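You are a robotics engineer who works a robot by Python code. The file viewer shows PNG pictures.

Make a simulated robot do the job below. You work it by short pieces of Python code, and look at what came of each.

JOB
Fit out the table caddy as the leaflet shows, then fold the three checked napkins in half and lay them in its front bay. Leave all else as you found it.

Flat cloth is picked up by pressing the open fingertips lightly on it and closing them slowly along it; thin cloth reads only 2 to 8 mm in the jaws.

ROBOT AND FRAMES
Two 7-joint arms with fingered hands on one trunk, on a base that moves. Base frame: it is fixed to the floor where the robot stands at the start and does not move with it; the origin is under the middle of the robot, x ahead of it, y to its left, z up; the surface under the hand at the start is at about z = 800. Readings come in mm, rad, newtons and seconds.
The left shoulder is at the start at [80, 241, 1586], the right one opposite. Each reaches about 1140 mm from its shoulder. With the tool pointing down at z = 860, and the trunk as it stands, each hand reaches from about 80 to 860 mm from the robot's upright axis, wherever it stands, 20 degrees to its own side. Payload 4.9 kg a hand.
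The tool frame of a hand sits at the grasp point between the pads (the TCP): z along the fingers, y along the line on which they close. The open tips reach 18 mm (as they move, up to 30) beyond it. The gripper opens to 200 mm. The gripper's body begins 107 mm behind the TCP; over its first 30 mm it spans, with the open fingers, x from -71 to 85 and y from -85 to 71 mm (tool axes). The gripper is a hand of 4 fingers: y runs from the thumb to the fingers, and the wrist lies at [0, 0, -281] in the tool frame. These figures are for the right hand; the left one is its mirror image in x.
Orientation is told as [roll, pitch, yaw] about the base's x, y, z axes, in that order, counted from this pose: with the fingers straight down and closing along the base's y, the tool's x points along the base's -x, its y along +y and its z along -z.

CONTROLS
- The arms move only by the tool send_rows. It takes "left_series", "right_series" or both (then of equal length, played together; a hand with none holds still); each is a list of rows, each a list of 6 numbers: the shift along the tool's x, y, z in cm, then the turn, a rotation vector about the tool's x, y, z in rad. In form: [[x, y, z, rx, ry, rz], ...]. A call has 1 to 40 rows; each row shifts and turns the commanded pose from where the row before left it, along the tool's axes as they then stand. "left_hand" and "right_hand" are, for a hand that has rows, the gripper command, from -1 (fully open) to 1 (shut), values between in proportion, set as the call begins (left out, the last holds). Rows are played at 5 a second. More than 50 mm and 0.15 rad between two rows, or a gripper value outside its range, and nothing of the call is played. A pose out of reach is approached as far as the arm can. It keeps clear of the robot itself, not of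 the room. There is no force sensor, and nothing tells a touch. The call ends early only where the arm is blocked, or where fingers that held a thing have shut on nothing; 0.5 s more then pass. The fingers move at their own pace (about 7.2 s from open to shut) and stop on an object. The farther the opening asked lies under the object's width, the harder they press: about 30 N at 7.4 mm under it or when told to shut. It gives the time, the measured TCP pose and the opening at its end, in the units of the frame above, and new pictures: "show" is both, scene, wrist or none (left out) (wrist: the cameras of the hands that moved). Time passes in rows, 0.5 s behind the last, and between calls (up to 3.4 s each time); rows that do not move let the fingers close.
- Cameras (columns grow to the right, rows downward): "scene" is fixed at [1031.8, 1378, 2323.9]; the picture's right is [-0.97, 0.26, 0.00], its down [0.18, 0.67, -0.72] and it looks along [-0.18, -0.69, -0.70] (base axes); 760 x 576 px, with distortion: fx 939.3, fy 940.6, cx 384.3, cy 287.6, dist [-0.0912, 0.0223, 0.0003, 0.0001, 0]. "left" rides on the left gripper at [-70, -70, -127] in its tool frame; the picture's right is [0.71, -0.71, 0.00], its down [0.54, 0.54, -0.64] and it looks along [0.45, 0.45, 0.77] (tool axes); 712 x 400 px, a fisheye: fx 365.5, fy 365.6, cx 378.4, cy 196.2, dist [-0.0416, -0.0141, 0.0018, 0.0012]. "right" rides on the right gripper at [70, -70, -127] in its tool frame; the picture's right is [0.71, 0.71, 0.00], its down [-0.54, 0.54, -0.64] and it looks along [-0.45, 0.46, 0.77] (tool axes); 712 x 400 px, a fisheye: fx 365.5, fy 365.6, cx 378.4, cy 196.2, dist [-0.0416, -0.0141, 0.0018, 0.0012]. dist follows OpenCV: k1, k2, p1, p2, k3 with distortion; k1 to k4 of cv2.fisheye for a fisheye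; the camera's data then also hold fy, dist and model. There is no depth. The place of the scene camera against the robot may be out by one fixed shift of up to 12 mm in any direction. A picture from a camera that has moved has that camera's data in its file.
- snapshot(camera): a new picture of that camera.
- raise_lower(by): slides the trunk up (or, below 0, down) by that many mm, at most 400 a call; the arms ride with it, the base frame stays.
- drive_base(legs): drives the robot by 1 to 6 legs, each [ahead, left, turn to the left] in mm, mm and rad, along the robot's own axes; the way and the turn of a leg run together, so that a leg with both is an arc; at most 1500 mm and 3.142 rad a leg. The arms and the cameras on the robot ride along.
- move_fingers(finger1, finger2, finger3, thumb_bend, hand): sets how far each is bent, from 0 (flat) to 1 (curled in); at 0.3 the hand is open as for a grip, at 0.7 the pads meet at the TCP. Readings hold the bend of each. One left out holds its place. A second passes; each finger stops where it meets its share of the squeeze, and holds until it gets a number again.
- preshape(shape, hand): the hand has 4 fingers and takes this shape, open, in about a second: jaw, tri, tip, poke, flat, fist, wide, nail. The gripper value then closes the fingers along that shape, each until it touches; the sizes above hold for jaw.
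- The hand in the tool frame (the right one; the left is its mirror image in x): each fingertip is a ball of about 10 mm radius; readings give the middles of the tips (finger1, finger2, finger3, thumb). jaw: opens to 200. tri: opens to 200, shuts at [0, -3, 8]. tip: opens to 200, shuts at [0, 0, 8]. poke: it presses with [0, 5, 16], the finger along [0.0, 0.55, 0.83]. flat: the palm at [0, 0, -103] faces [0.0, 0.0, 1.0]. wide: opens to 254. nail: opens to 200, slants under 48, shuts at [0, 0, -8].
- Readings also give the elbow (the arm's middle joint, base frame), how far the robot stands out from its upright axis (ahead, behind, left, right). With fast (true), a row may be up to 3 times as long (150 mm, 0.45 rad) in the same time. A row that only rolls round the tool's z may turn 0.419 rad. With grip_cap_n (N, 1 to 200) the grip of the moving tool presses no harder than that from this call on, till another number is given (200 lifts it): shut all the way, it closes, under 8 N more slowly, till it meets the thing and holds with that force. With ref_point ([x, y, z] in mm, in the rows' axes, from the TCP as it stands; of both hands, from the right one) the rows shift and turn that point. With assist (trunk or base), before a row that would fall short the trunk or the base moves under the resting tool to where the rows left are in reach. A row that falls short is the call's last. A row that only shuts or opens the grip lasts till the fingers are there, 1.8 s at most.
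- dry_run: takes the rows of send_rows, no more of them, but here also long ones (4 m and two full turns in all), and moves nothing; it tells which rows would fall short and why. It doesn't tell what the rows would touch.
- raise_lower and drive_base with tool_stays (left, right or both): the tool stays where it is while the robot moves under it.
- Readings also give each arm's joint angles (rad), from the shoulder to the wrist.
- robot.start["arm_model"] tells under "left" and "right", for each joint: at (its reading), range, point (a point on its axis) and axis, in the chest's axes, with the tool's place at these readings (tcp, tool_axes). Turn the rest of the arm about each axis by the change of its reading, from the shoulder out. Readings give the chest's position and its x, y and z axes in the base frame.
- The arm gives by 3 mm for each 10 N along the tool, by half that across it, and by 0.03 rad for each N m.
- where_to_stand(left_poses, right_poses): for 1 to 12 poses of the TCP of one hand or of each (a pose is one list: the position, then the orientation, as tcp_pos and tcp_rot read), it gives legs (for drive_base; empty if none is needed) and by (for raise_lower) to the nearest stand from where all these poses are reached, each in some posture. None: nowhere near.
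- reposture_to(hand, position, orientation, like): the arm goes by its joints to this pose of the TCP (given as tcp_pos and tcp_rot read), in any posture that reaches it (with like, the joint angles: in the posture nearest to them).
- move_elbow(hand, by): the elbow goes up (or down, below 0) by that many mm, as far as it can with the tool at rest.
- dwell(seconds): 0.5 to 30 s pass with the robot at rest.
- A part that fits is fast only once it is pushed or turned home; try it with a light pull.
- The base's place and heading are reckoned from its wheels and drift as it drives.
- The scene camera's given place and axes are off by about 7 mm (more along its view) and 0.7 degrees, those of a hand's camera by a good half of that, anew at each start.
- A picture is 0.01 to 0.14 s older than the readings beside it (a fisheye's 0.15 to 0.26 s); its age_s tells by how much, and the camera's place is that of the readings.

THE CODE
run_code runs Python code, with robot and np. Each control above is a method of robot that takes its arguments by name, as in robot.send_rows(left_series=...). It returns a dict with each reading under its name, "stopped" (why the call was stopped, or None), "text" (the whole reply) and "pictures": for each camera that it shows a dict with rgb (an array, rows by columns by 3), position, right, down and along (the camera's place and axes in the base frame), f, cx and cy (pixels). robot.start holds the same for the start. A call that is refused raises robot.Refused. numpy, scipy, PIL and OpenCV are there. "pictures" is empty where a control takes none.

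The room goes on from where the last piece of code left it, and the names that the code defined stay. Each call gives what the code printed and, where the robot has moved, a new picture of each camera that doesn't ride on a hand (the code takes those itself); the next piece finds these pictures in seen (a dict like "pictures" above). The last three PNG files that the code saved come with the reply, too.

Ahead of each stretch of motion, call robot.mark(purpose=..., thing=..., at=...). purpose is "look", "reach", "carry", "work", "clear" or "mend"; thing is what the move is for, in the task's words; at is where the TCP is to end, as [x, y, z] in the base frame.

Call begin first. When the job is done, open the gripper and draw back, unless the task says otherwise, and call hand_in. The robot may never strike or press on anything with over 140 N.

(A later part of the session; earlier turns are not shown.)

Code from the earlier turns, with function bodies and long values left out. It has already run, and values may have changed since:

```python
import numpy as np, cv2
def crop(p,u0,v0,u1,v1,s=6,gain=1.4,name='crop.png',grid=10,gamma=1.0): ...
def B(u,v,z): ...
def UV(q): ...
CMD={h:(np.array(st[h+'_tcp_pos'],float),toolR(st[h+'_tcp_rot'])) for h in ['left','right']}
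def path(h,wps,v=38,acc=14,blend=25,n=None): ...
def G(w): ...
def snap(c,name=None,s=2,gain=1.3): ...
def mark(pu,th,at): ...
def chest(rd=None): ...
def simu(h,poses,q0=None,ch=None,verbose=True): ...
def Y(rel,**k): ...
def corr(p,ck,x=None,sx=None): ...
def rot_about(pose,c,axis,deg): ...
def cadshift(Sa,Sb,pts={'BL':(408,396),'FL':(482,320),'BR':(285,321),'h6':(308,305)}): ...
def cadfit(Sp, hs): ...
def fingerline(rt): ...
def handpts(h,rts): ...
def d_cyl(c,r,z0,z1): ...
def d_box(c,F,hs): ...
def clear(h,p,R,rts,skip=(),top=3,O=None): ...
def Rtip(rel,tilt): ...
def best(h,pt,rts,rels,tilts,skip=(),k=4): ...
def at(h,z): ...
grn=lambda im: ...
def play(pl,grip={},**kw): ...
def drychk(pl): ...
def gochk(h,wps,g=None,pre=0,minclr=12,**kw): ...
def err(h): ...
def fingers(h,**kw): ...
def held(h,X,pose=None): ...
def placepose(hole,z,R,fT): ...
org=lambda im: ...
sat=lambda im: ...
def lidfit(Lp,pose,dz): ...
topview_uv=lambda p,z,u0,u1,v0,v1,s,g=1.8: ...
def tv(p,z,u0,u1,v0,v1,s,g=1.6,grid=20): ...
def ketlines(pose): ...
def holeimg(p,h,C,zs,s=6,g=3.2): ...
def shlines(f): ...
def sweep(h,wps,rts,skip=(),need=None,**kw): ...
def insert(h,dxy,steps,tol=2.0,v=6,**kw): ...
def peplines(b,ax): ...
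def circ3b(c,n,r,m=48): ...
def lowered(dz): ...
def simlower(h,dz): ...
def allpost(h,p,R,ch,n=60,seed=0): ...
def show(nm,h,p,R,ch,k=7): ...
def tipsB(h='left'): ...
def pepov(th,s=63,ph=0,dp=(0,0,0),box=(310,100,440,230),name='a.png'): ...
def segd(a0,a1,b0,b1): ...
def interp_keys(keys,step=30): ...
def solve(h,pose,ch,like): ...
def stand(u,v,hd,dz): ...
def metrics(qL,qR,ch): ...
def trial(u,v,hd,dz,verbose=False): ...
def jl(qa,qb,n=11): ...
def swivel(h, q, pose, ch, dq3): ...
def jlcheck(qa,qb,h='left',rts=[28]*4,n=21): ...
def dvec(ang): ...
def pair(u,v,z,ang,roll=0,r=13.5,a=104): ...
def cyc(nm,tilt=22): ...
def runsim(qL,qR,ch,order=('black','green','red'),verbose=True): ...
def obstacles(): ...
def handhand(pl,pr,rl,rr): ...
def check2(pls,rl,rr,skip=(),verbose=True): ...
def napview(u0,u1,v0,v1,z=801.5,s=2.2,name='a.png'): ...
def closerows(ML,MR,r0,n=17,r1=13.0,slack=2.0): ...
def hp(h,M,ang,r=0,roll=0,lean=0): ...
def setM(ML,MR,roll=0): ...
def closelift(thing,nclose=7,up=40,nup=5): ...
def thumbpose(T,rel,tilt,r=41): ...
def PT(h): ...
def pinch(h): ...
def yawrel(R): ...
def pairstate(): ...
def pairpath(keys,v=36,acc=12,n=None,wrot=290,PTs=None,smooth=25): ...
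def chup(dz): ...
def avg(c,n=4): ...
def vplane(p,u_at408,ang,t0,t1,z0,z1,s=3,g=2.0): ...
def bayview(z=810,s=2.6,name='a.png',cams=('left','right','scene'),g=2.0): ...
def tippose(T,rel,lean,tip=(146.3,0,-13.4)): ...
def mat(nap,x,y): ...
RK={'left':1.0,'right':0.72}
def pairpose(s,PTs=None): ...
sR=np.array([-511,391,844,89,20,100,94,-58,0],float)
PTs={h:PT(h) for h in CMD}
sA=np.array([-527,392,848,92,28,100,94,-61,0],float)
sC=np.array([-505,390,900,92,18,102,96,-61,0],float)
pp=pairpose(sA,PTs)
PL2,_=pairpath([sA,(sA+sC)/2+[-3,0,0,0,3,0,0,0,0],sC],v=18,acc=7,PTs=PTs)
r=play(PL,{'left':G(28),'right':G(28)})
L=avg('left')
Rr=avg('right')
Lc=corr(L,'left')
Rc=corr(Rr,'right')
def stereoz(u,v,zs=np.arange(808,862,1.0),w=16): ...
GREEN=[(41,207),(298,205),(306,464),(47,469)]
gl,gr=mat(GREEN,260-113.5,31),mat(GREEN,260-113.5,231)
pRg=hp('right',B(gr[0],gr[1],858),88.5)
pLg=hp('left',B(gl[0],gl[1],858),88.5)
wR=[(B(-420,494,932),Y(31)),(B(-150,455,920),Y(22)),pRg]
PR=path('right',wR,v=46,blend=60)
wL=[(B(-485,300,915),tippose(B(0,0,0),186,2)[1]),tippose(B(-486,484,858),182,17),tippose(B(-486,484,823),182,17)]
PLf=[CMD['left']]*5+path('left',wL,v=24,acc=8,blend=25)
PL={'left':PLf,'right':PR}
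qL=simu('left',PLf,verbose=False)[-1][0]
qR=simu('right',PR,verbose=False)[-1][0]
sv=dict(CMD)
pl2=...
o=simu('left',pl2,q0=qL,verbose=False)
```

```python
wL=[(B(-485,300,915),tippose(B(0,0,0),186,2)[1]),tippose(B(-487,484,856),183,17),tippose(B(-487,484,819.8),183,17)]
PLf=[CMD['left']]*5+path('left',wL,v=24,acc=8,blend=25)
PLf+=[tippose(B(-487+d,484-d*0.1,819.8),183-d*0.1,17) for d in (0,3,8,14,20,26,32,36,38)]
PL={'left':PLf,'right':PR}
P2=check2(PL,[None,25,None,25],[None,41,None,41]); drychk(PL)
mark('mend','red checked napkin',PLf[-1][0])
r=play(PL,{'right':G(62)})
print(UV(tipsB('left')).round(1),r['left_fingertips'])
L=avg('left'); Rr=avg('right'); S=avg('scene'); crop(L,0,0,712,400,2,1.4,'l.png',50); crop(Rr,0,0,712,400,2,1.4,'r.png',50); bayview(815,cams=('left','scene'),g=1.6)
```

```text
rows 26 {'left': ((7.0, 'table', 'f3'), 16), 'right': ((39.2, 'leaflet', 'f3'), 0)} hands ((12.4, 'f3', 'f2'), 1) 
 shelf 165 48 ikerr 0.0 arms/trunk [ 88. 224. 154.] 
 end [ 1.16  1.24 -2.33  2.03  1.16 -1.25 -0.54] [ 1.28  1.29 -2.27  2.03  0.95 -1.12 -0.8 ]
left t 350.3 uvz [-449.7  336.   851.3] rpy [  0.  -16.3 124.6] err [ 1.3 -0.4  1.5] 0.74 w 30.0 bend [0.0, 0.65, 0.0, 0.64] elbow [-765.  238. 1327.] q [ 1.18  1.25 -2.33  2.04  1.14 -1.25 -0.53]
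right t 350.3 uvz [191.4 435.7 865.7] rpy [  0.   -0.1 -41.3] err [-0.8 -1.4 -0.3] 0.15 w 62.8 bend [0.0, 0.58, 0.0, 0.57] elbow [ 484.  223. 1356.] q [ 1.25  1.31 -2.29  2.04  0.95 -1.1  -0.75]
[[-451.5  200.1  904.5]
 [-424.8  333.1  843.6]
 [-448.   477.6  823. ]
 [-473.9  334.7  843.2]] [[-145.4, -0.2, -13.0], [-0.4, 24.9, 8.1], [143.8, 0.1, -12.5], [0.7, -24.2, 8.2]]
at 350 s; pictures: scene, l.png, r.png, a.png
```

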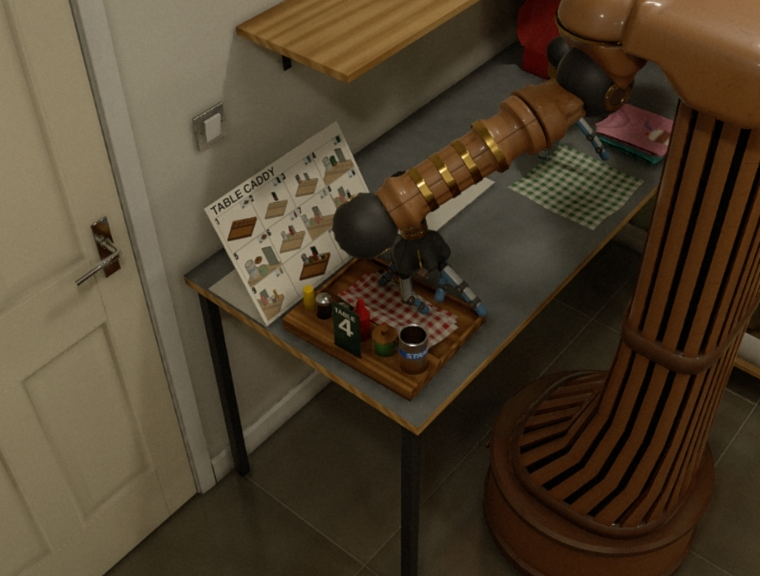

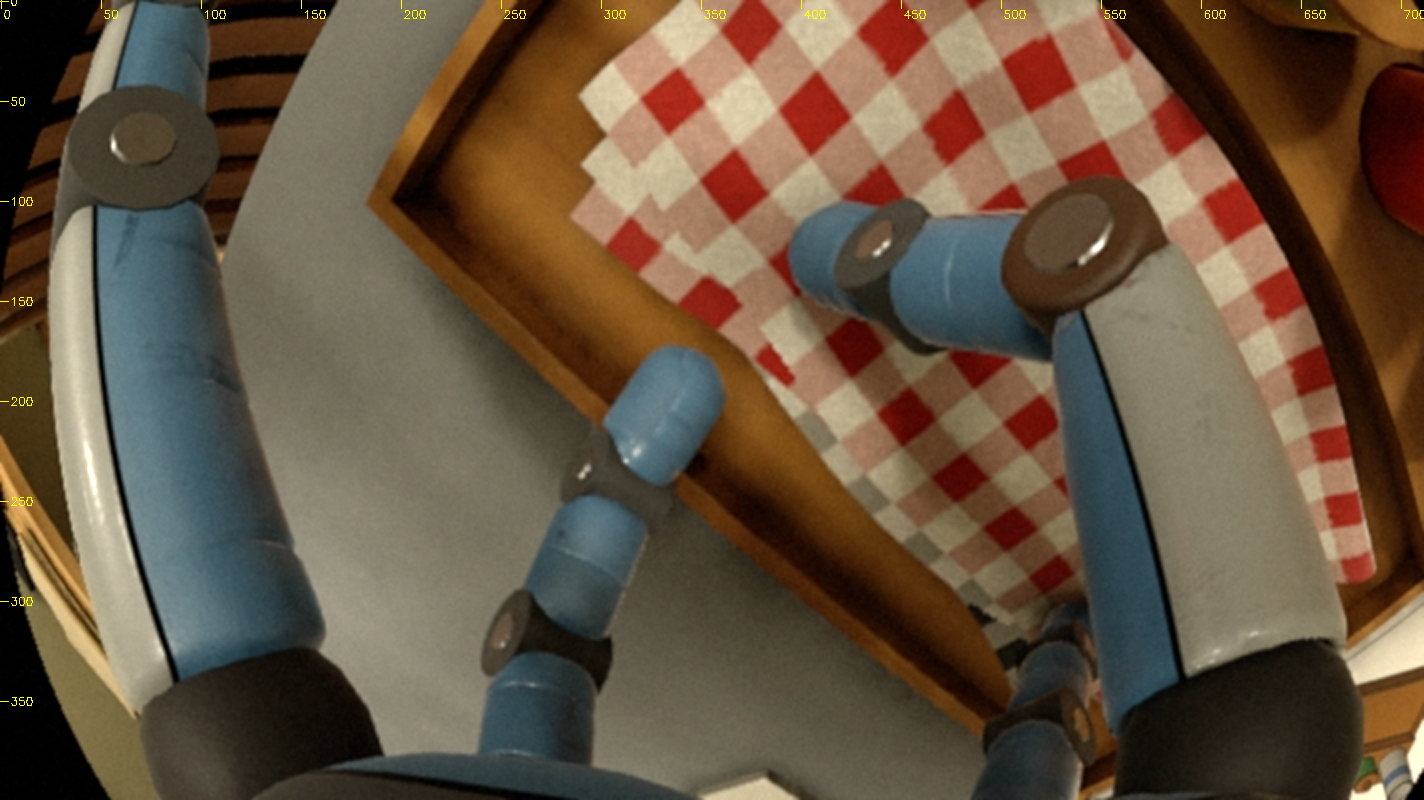

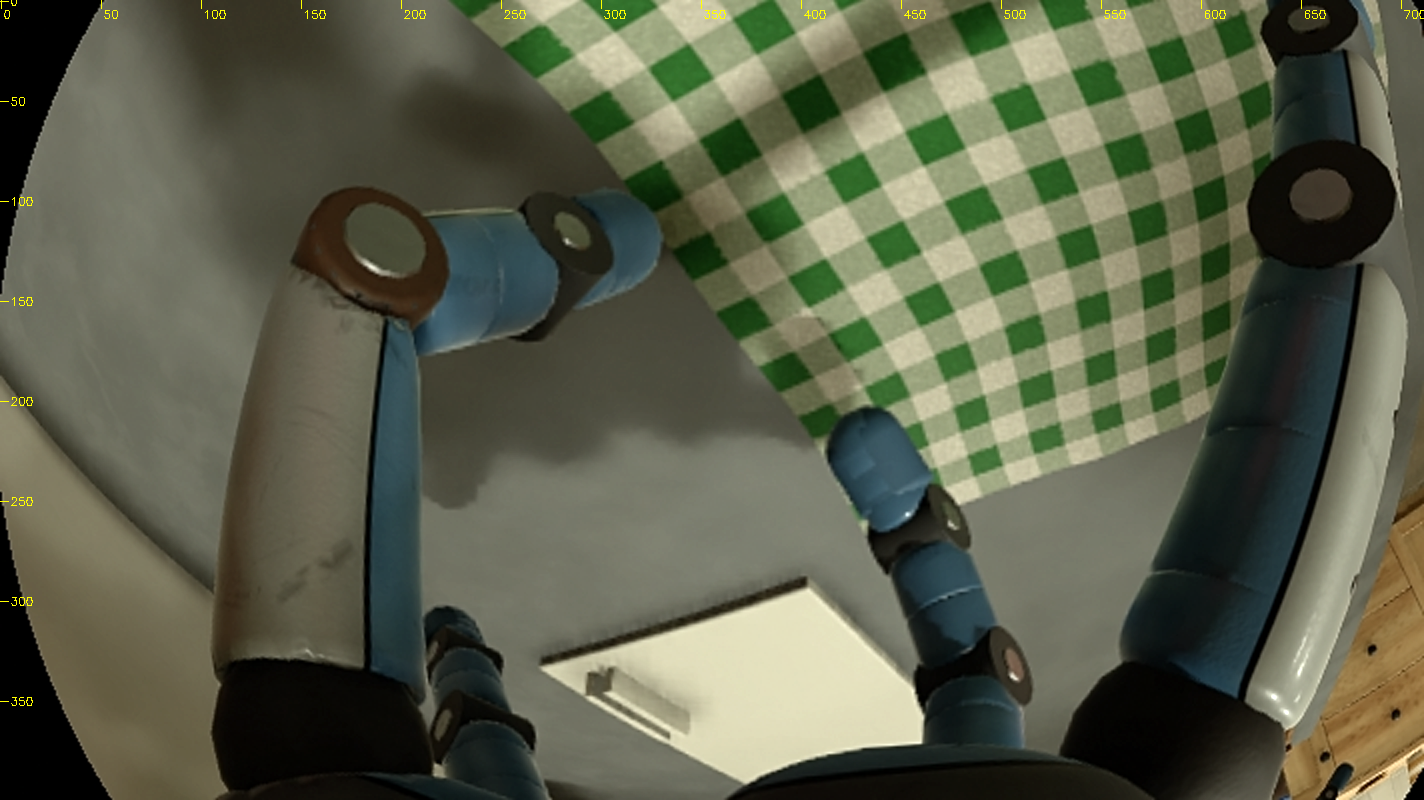

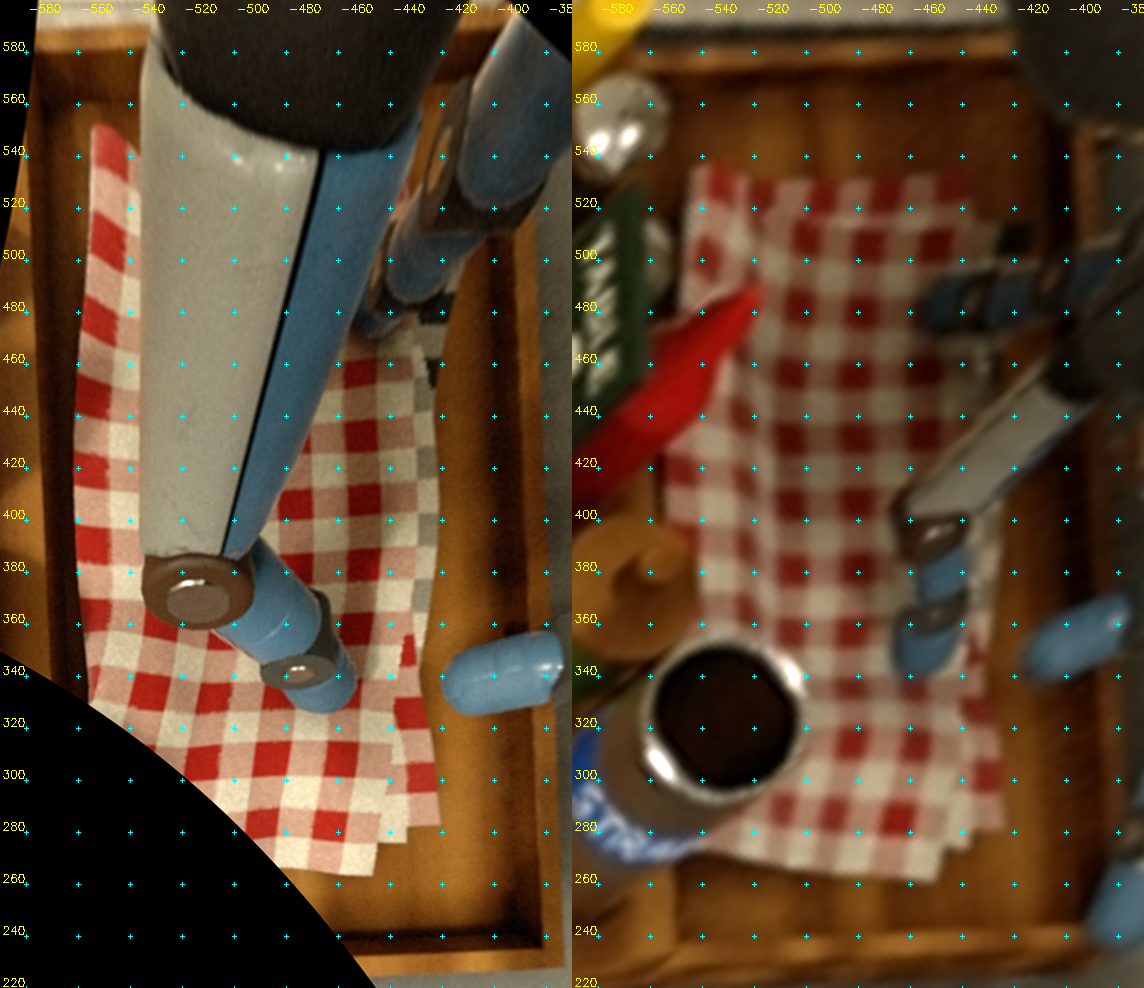

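```python
w=[tippose(B(-445,480,868),181,14),(B(-200,325,905),Y(186)),(B(40,280,890),Y(190)),pLg]
ps=path('left',w,v=46,blend=40)
P2=check2({'left':ps},[None,41,None,41],[None,41,None,41])
col=min(np.hypot(*(UV(p+R@[-146,0,-14])[:2]-[-154,-25])) for p,R in ps); print('column',col)
assert col>175
drychk({'left':ps})
mark('reach','green checked napkin',ps[-1][0])
r=play({'left':ps},{'left':G(62)})
L=avg('left'); Rr=avg('right'); S=avg('scene'); crop(S,280,210,520,410,5,1.5,'s.png',20); crop(L,0,0,712,400,2,1.4,'l.png',50); napview(20,330,180,490,s=2.6)
```

```text
rows 19 {'left': ((15.1, 'table', 'f3'), 0), 'right': ((47.5, 'table', 'f2'), 0)} hands ((11.2, 'f3', 'f2'), 15) 
 shelf 167 147 ikerr 0.0 arms/trunk [ 66.  85. 326.] 
 end [-0.46  0.74 -1.4   1.45  0.73 -1.59  0.43] [ 1.25  1.31 -2.29  2.03  0.96 -1.1  -0.77]
column 196.47214583776565
left t 355.5 uvz [186.9 236.7 867.5] rpy [ -0.1   0.1 136. ] err [ 0.2 -0.2  1.5] 0.28 w 62.4 bend [0.0, 0.58, 0.0, 0.57] elbow [-223.  313. 1171.] q [-0.45  0.74 -1.42  1.47  0.72 -1.6   0.45]
at 355 s; pictures: scene, s.png, l.png, a.png
```

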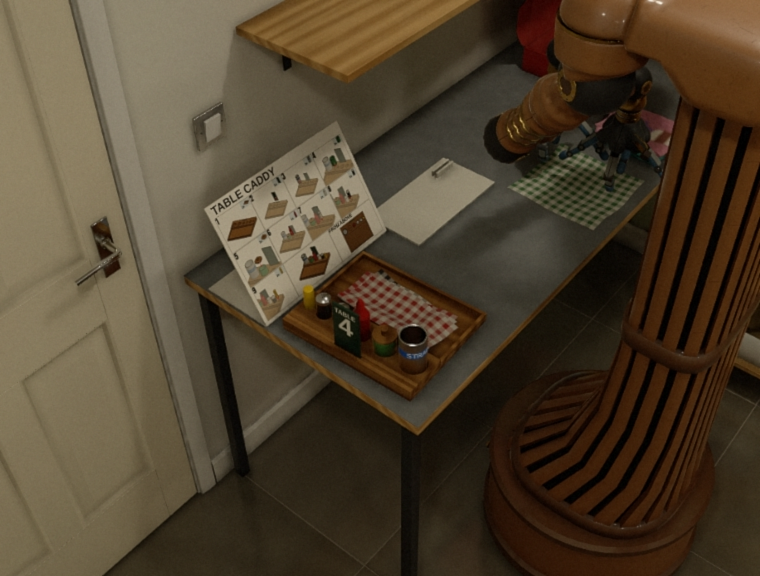

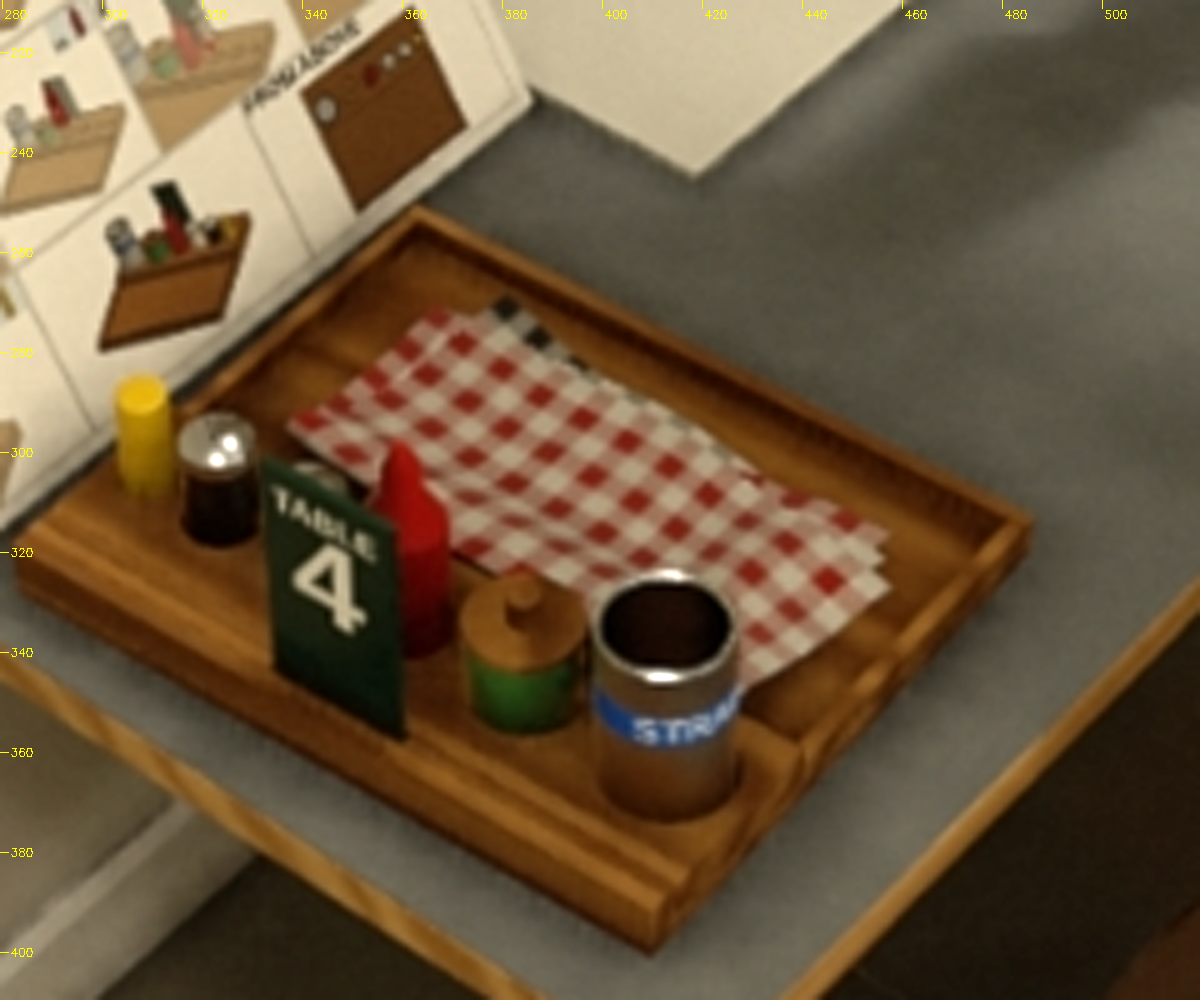

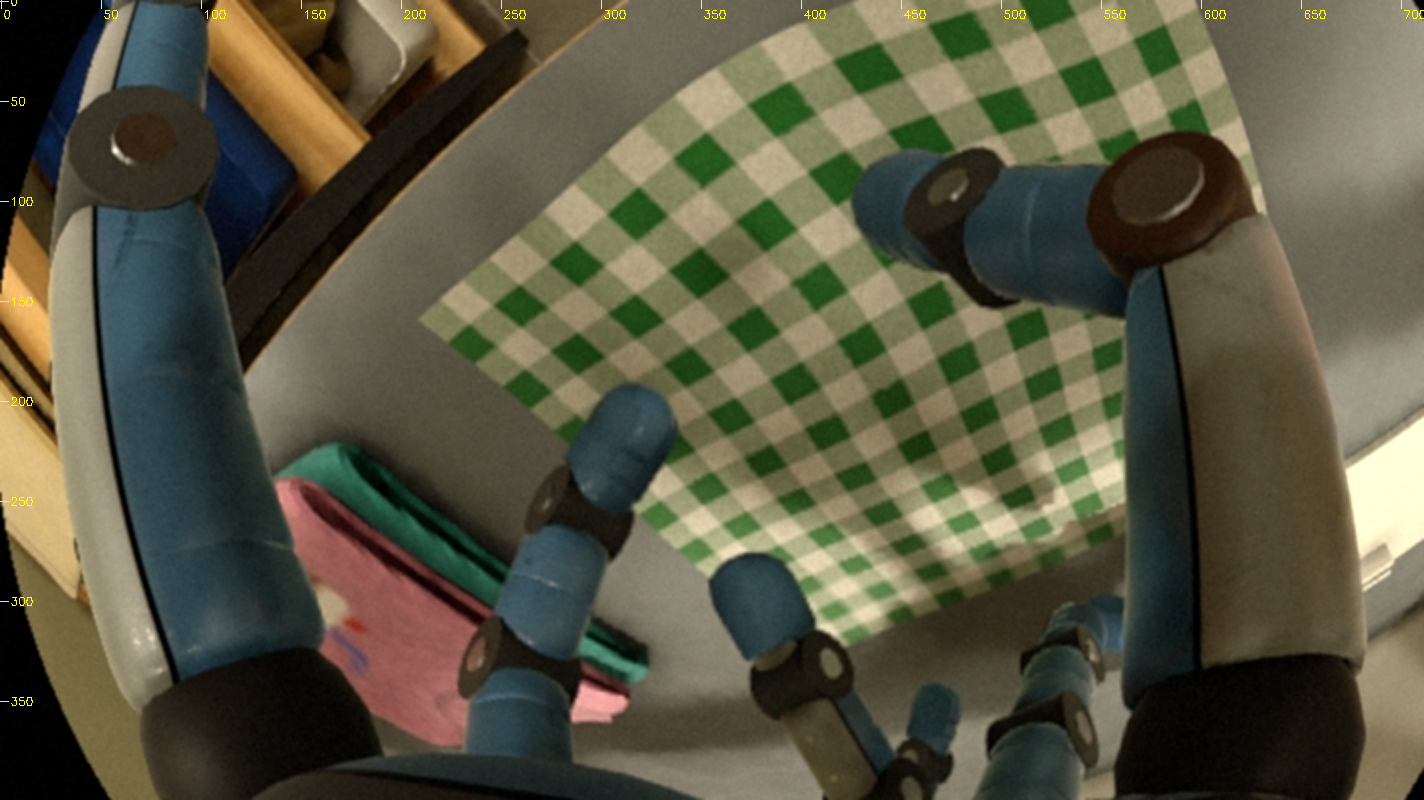

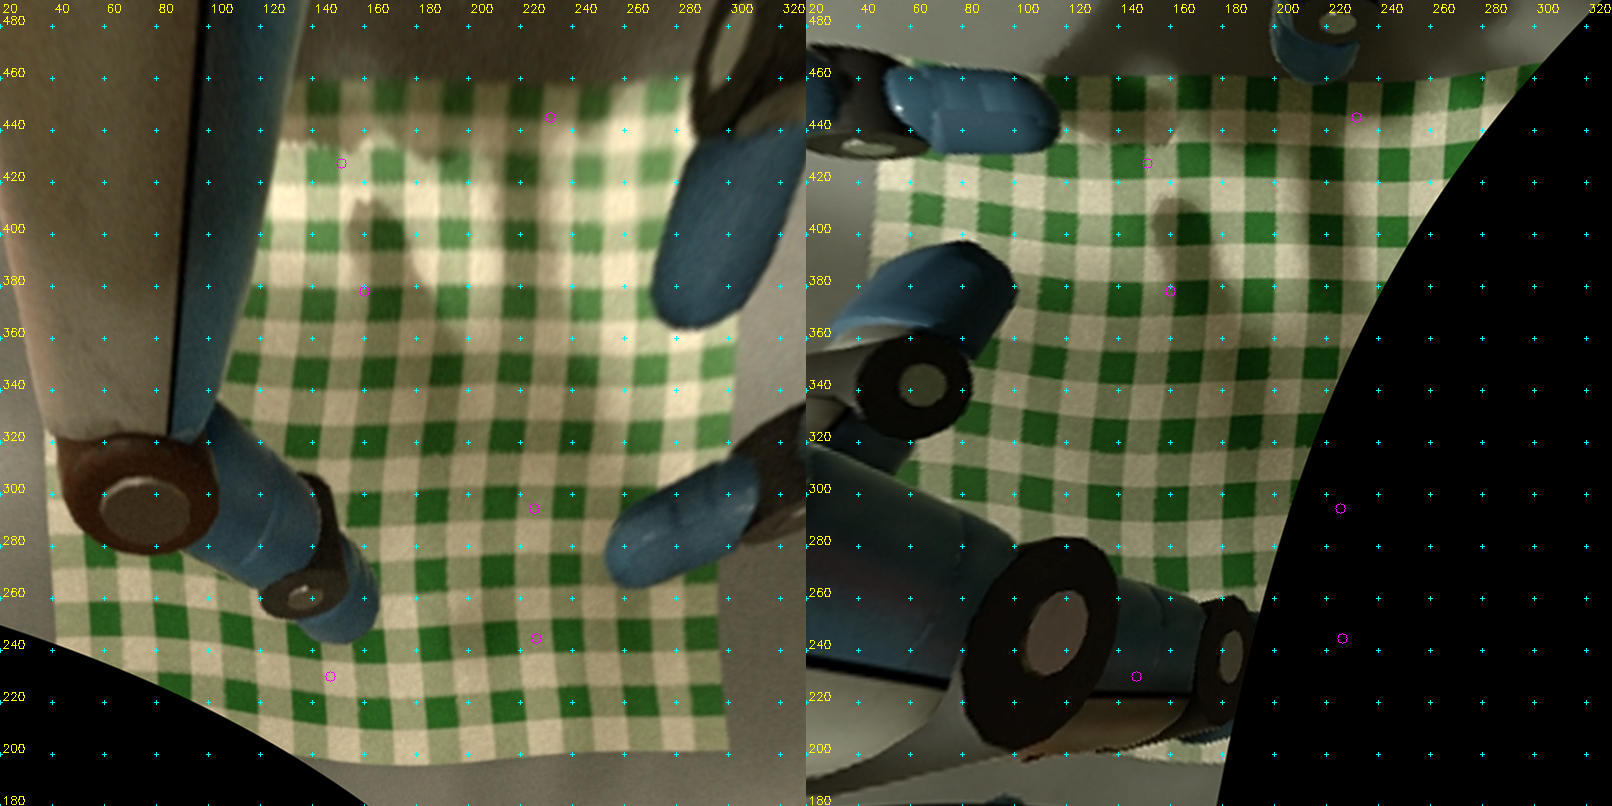

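```python
pl=hp('left',B(183.5,230.5,809.6),88.5); pr=hp('right',B(191.5,436.0,810.4),88.5)
PL={'left':path('left',[pl],n=6),'right':path('right',[pr],n=6)}
P2=check2(PL,[None,41,None,41],[None,41,None,41],skip=('table',)); drychk(PL)
mark('reach','green checked napkin',pl[0])
r=play(PL)
print(UV(tipsB('left')).round(1),UV(tipsB('right')).round(1),r['left_fingertips'],r['right_fingertips'])
L=avg('left'); Rr=avg('right'); napview(20,330,180,490,s=2.6)
```

```text
rows 6 {'left': ((105.1, 'shirts', 'f2'), 5), 'right': ((99.7, 'shirts', 'th'), 5)} hands ((23.3, 'f3', 'f1'), 0) 
 shelf 216 149 ikerr 0.0 arms/trunk [ 67.  79. 317.] 
 end [-0.47  0.7  -1.44  1.37  0.7  -1.5   0.42] [ 1.23  1.24 -2.33  1.94  0.91 -1.06 -0.77]
left t 356.9 uvz [183.9 231.1 820.3] rpy [  0.    0.2 136. ] err [0.4 0.6 2.7] 0.29 w 62.8 bend [0.0, 0.58, 0.0, 0.57] elbow [-224.  297. 1158.] q [-0.47  0.7  -1.43  1.38  0.69 -1.51  0.42]
right t 356.9 uvz [191.  435.2 819.1] rpy [  0.   -0.1 -41.4] err [-0.5 -0.8  0.7] 0.19 w 63.6 bend [0.0, 0.58, 0.0, 0.57] elbow [ 471.  227. 1326.] q [ 1.23  1.24 -2.33  1.95  0.9  -1.06 -0.77]
[[210.8  88.2 832.9]
 [223.3 238.8 812.5]
 [157.2 372.4 833.2]
 [144.  224.4 812.2]] [[224.3 293.5 832.3]
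 [150.4 426.  810.7]
 [158.3 575.3 830.7]
 [230.8 443.7 811.7]] [[-145.4, -0.2, -13.0], [0.2, 40.1, 7.8], [143.8, 0.1, -12.5], [0.8, -40.5, 8.1]] [[145.6, 0.3, -13.5], [-0.4, 41.6, 8.4], [-143.9, -0.5, -11.3], [1.0, -40.7, 7.4]]
at 357 s; pictures: scene, a.png
```

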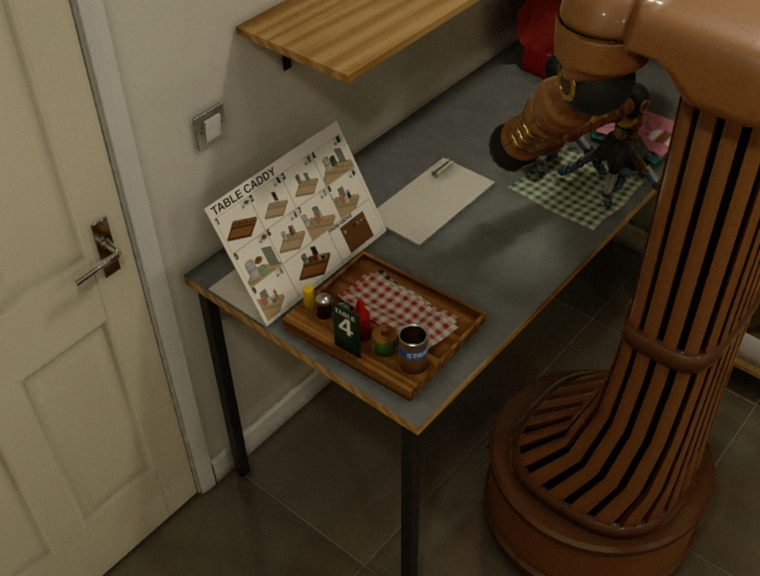

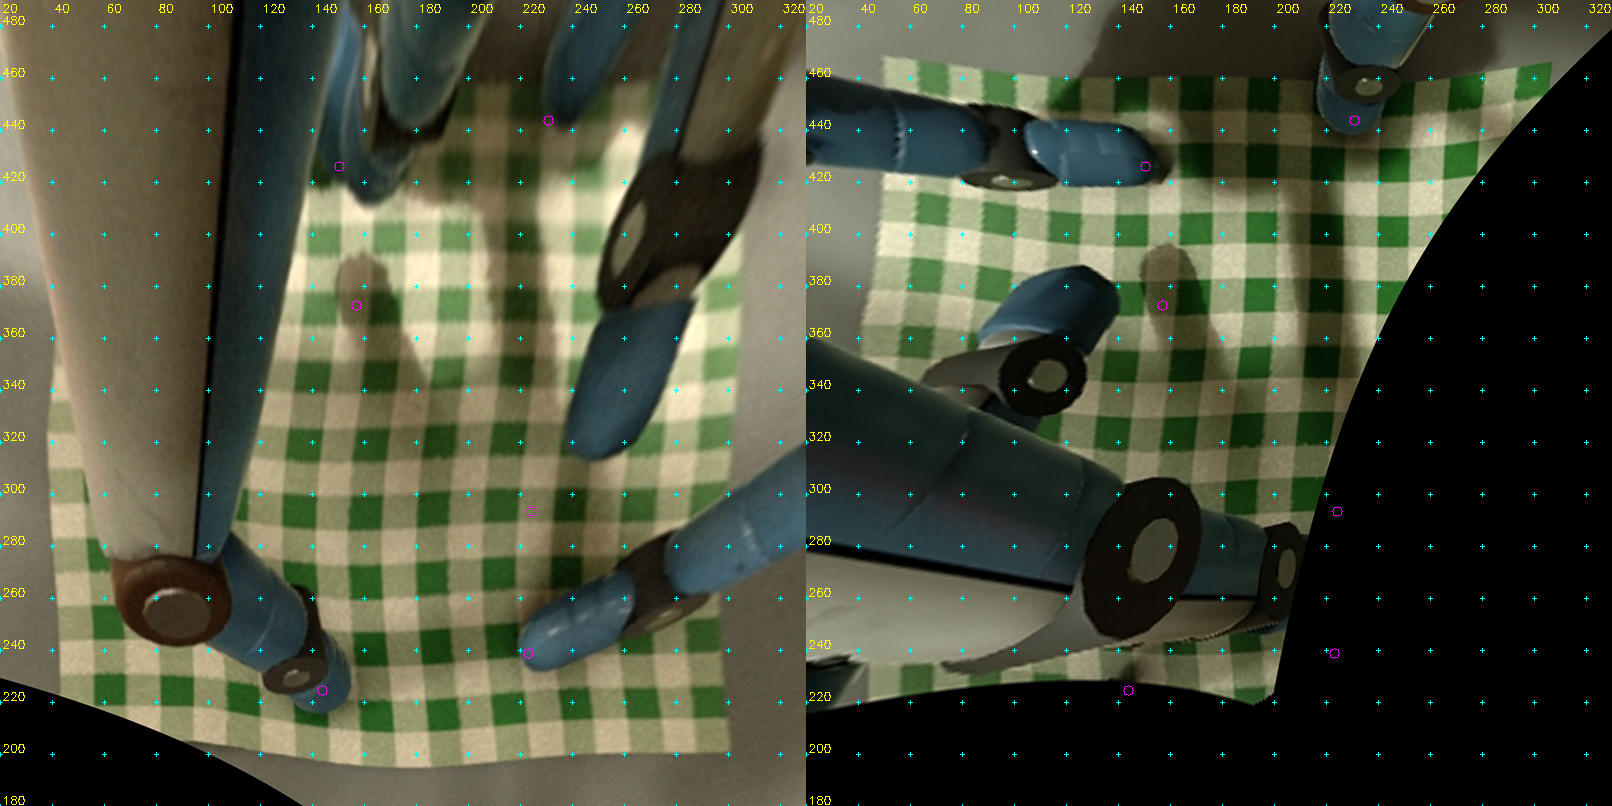

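```python
dz={'left':0.7,'right':0.3}
PL={h:[(CMD[h][0]-[0,0,dz[h]+0.03*i],CMD[h][1]) for i in range(1,9)] for h in CMD}
mark('work','green checked napkin',CMD['left'][0])
r=play(PL,{'left':1,'right':1},grip_cap_n=22)
print(UV(tipsB('left')).round(1),UV(tipsB('right')).round(1),r['left_fingertips'],r['right_fingertips'])
L=snap('left','l.png'); Rr=snap('right','r.png')
```

```text
left t 361.3 uvz [184.5 231.1 821.6] rpy [  0.    0.1 136. ] err [1.  0.6 4.9] 0.26 w 0.0 bend [0.26, 0.69, 0.25, 0.7] elbow [-223.  298. 1158.] q [-0.48  0.7  -1.43  1.38  0.69 -1.52  0.42]
right t 361.3 uvz [191.3 435.  817.7] rpy [  0.   -0.1 -41.3] err [-0.2 -1.  -0.2] 0.15 w 9.4 bend [0.26, 0.71, 0.26, 0.68] elbow [ 470.  226. 1326.] q [ 1.24  1.24 -2.34  1.95  0.9  -1.06 -0.77]
[[206.4 117.6 816.3]
 [195.1 232.8 812.9]
 [162.6 345.9 815.9]
 [177.8 228.8 811.5]] [[218.3 322.7 811.7]
 [181.3 432.5 813.3]
 [164.7 547.  812.5]
 [199.9 437.6 811.5]] [[-115.6, 0.4, 5.1], [-0.3, 10.7, 8.7], [116.9, -0.1, 5.9], [-1.0, -7.0, 10.1]] [[115.5, -0.2, 5.8], [0.1, 10.3, 4.4], [-115.1, 0.0, 5.4], [-0.5, -8.9, 6.2]]
at 361 s; pictures: scene, l.png, r.png
```

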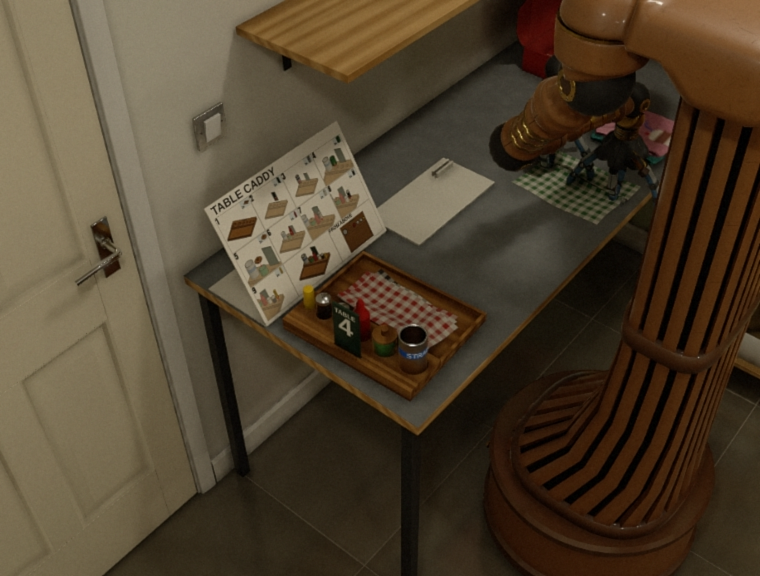

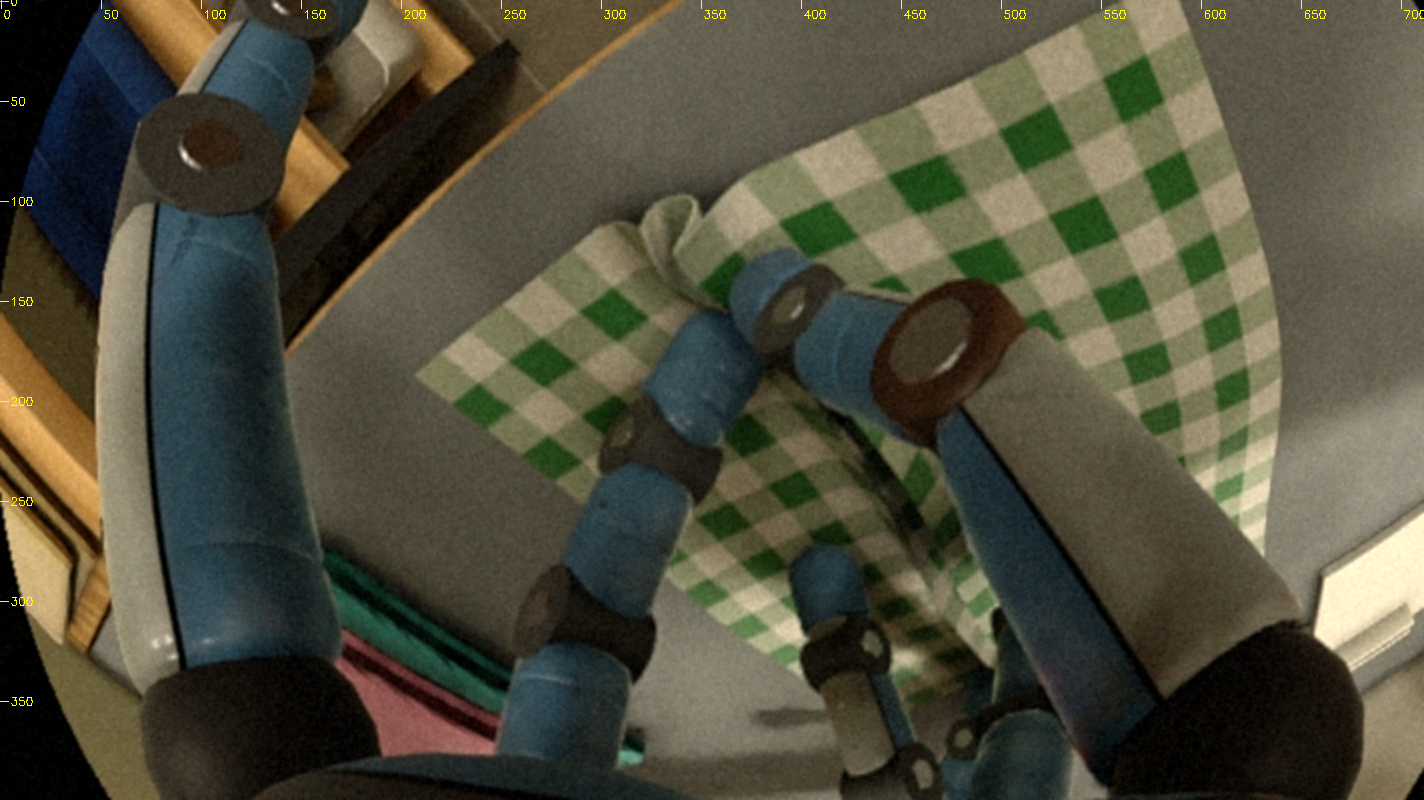

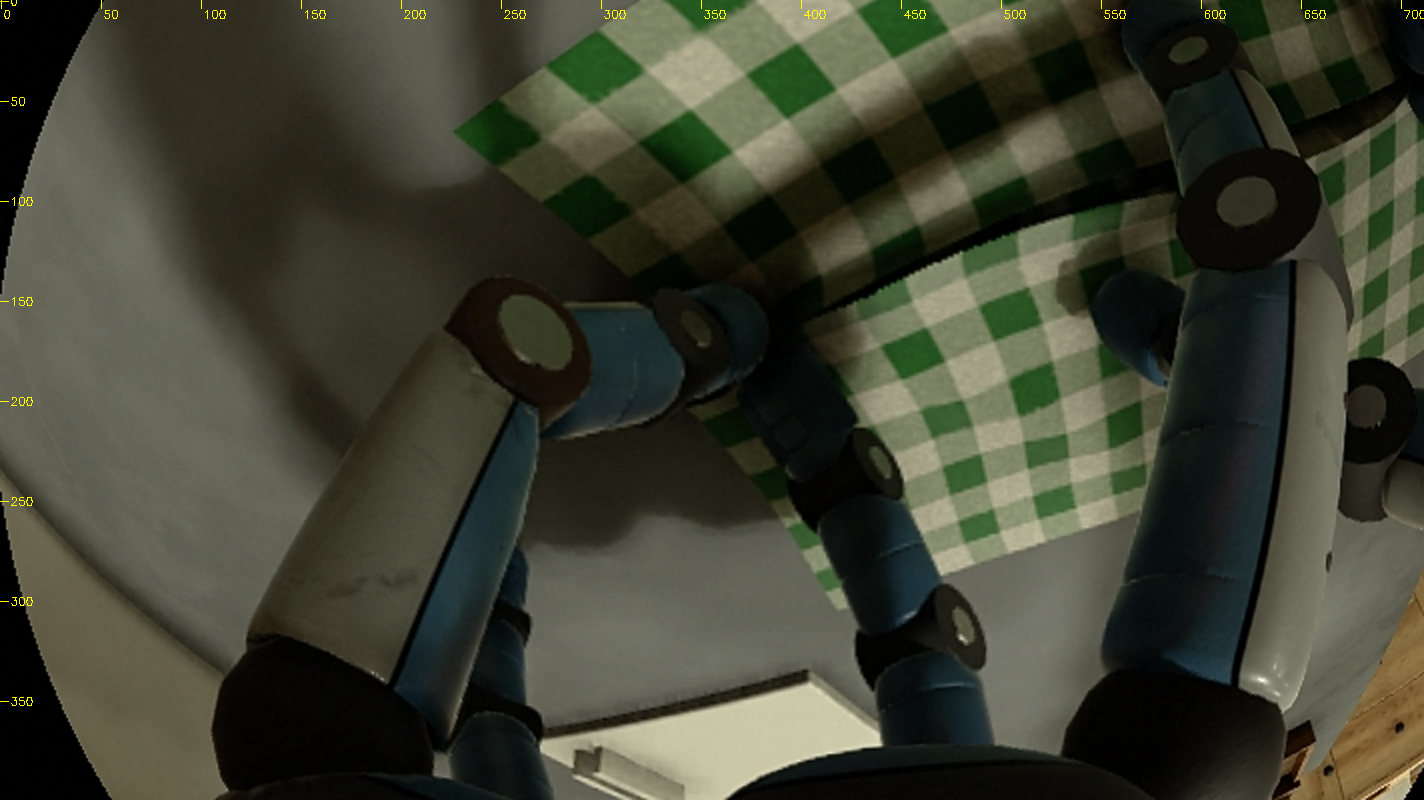

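```python
s0=pairstate(); print(s0.round(1))
s1=s0.copy(); s1[2]=875; s1[5]=101.5; s1[8]=0; s1[0]-=6; s1[1]+=4
PL,Ks=pairpath([s0,s1],v=20,acc=7)
mark('carry','green checked napkin',PL['left'][-1][0])
r=play(PL)
print(r['left_fingertips'],r['right_fingertips'])
L=snap('left','l.png'); Rr=snap('right','r.png',gain=1.9)
```

```text
[188.1 333.1 809.9  88.5   0.  103.  102.  -75.    2.7]
left t 363.9 uvz [178.3 235.6 886. ] rpy [ -0.1   0.1 136. ] err [ 0.8 -0.4  1.6] 0.28 w 0.0 bend [0.26, 0.69, 0.26, 0.7] elbow [-231.  318. 1169.] q [-0.43  0.74 -1.42  1.53  0.72 -1.65  0.46]
right t 363.9 uvz [184.5 436.9 880.1] rpy [  0.   -0.1 -41.3] err [-1.  -1.6 -0.2] 0.15 w 9.2 bend [0.26, 0.71, 0.26, 0.68] elbow [ 484.  228. 1361.] q [ 1.24  1.32 -2.27  2.08  0.96 -1.13 -0.73]
[[-115.6, 0.4, 5.1], [-0.3, 10.7, 8.7], [116.0, 0.0, 6.8], [-1.0, -7.0, 10.1]] [[115.5, -0.2, 5.8], [0.1, 10.3, 4.4], [-115.1, 0.0, 5.4], [-0.5, -8.9, 6.2]]
at 364 s; pictures: scene, l.png, r.png
```

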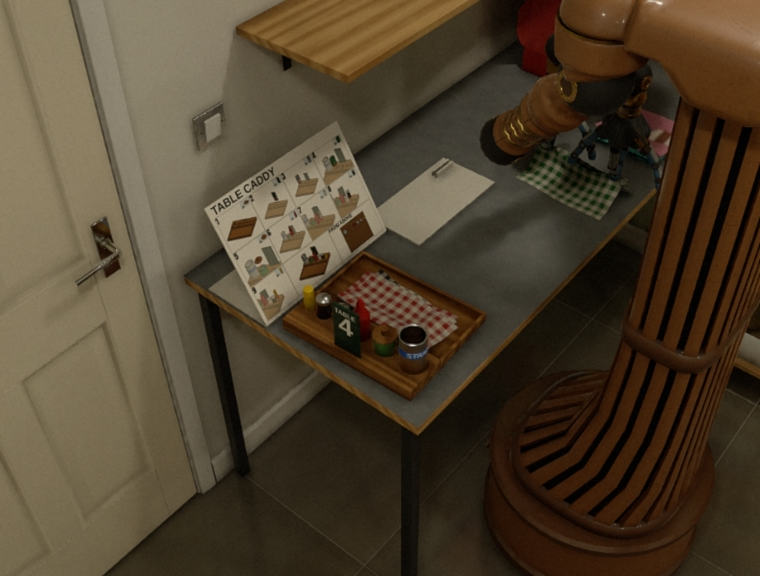

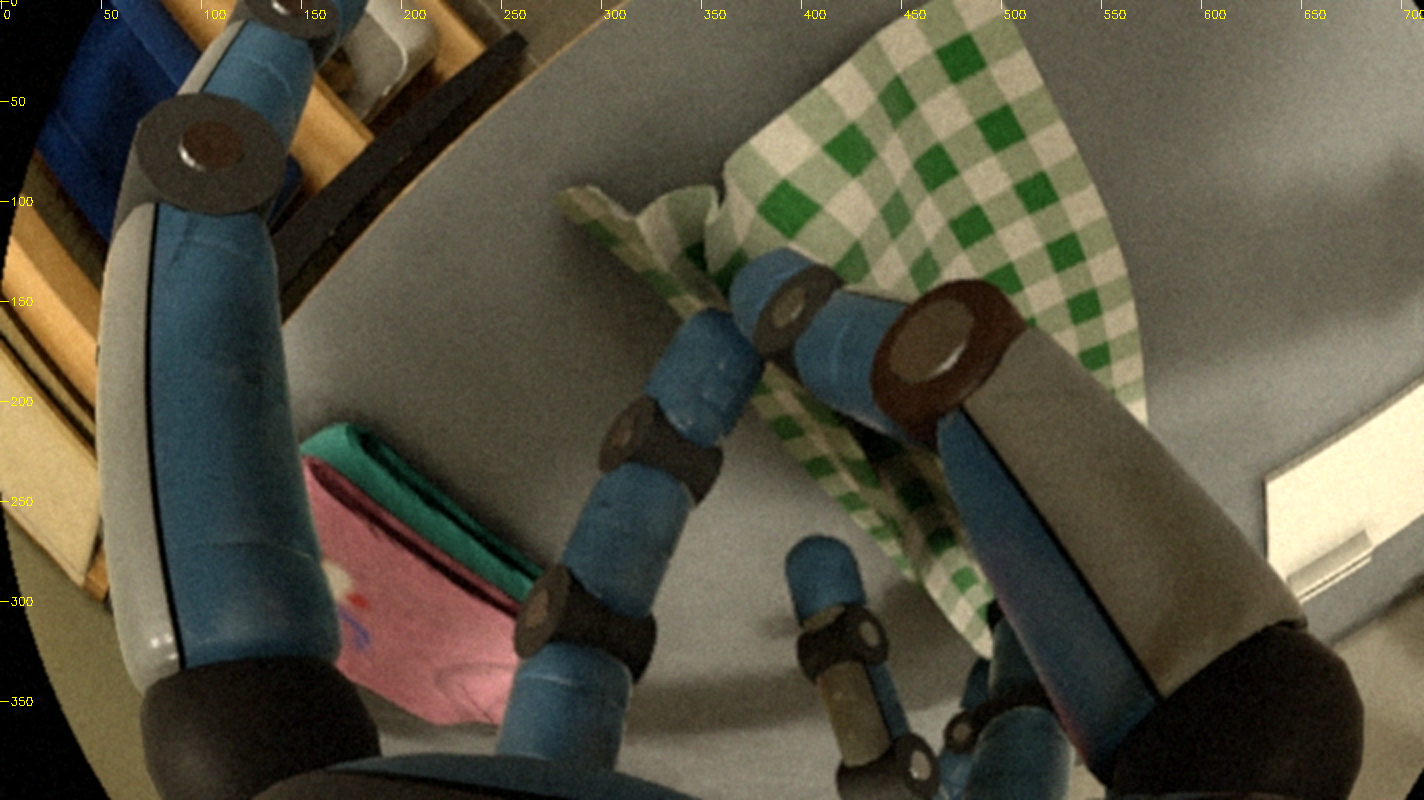

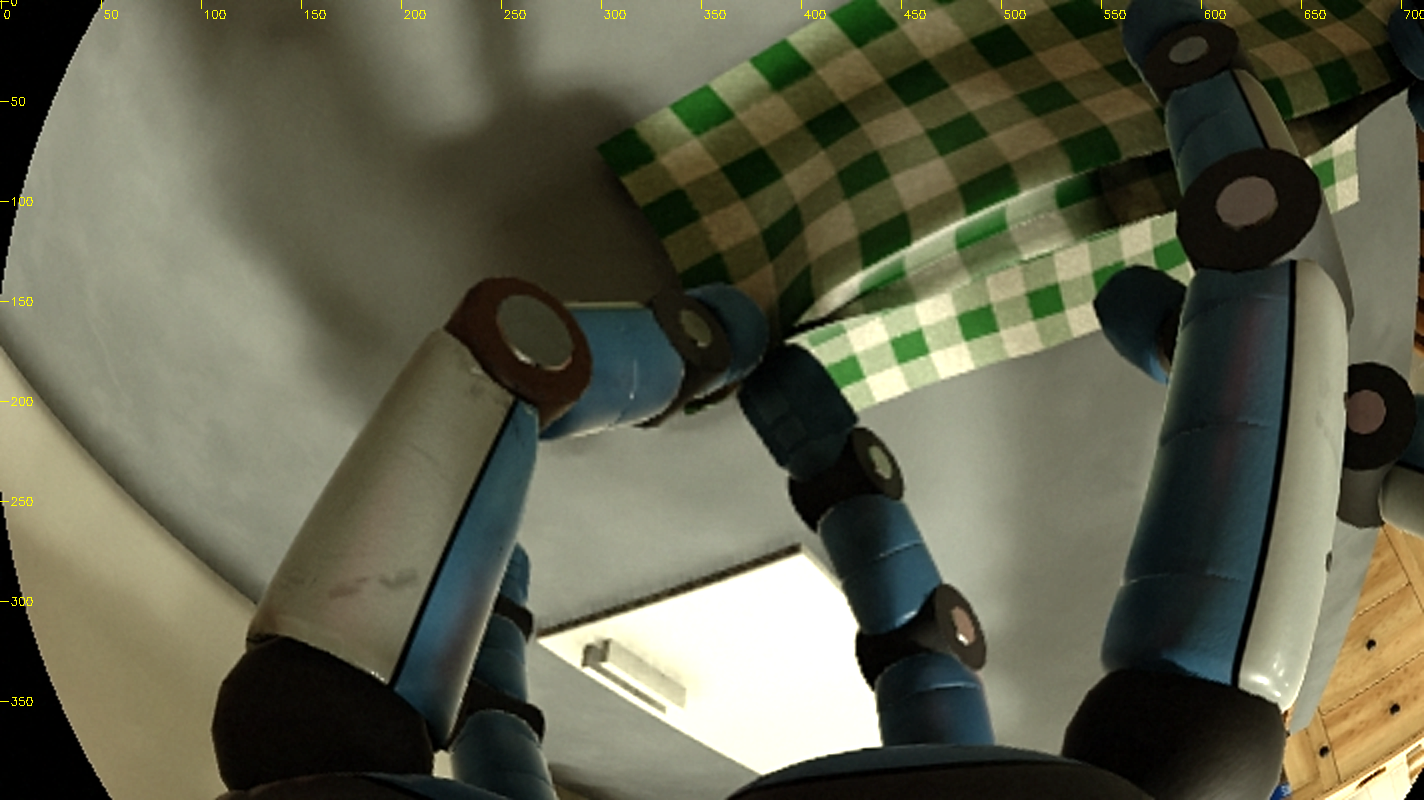

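```python
s0=pairstate(); RK['right']=0.6
keys=[s0,[150,358,930,88.5,0,101.5,102,-74,0],[-60,392,950,89,0,101.5,102,-73,0],[-335,397,950,90,0,101.5,101,-72,0]]
PL,Ks=pairpath(keys,v=38)
P2=check2(PL,[116,11,116,7],[116,11,116,9])
oL=simu('left',PL['left'],verbose=False); print(np.abs([x[0] for x in oL]).max(0).round(2))
print(min(np.hypot(*(UV(p+R@[-116,0,6])[:2]-[-154,-25])) for p,R in PL['left']))
drychk(PL)
mark('carry','green checked napkin',PL['left'][-1][0])
r=play(PL)
print(r['left_fingertips'],r['right_fingertips'])
S=avg('scene'); L=avg('left'); Rr=avg('right')
crop(S,390,200,520,320,8,1.8,'s.png',10); crop(L,0,0,712,400,2,1.4,'l.png',50); crop(Rr,0,0,712,400,2,1.8,'r.png',50)
```

```text
rows 19 {'left': ((71.2, 'table', 'f2'), 0), 'right': ((41.6, 'shelf', 'wrist'), 17)} hands ((26.0, 'f3', 'f1'), 0) 
 shelf 191 27 ikerr 0.0 arms/trunk [ 69.  93. 212.] 
 end [ 1.2   1.12 -2.29  2.49  0.74 -1.55  0.08] [ 0.06  1.15 -1.72  1.57  1.15 -1.44 -0.3 ]
[1.2  1.12 2.29 2.49 0.75 1.88 0.45]
205.16694835430235
left t 368.9 uvz [-336.7  295.   960.9] rpy [  0.1   0.2 136.5] err [ 0.2 -0.8  1.5] 0.28 w 0.0 bend [0.26, 0.69, 0.26, 0.7] elbow [-744.  263. 1311.] q [ 1.1   1.21 -2.32  2.5   0.75 -1.48  0.2 ]
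right t 368.9 uvz [-334.8  498.7  954.2] rpy [ -0.1  -0.2 -37. ] err [-0.5  0.2 -1.1] 0.36 w 9.2 bend [0.26, 0.71, 0.26, 0.68] elbow [  74.  467. 1310.] q [ 0.07  1.16 -1.73  1.6   1.14 -1.44 -0.28]
[[-115.6, 0.4, 5.1], [0.6, 9.6, 9.2], [116.0, 0.0, 6.8], [-1.0, -7.0, 10.1]] [[115.5, -0.2, 5.8], [0.1, 10.3, 4.4], [-115.1, 0.0, 5.4], [-0.5, -8.9, 6.2]]
at 370 s; pictures: scene, s.png, l.png, r.png
```

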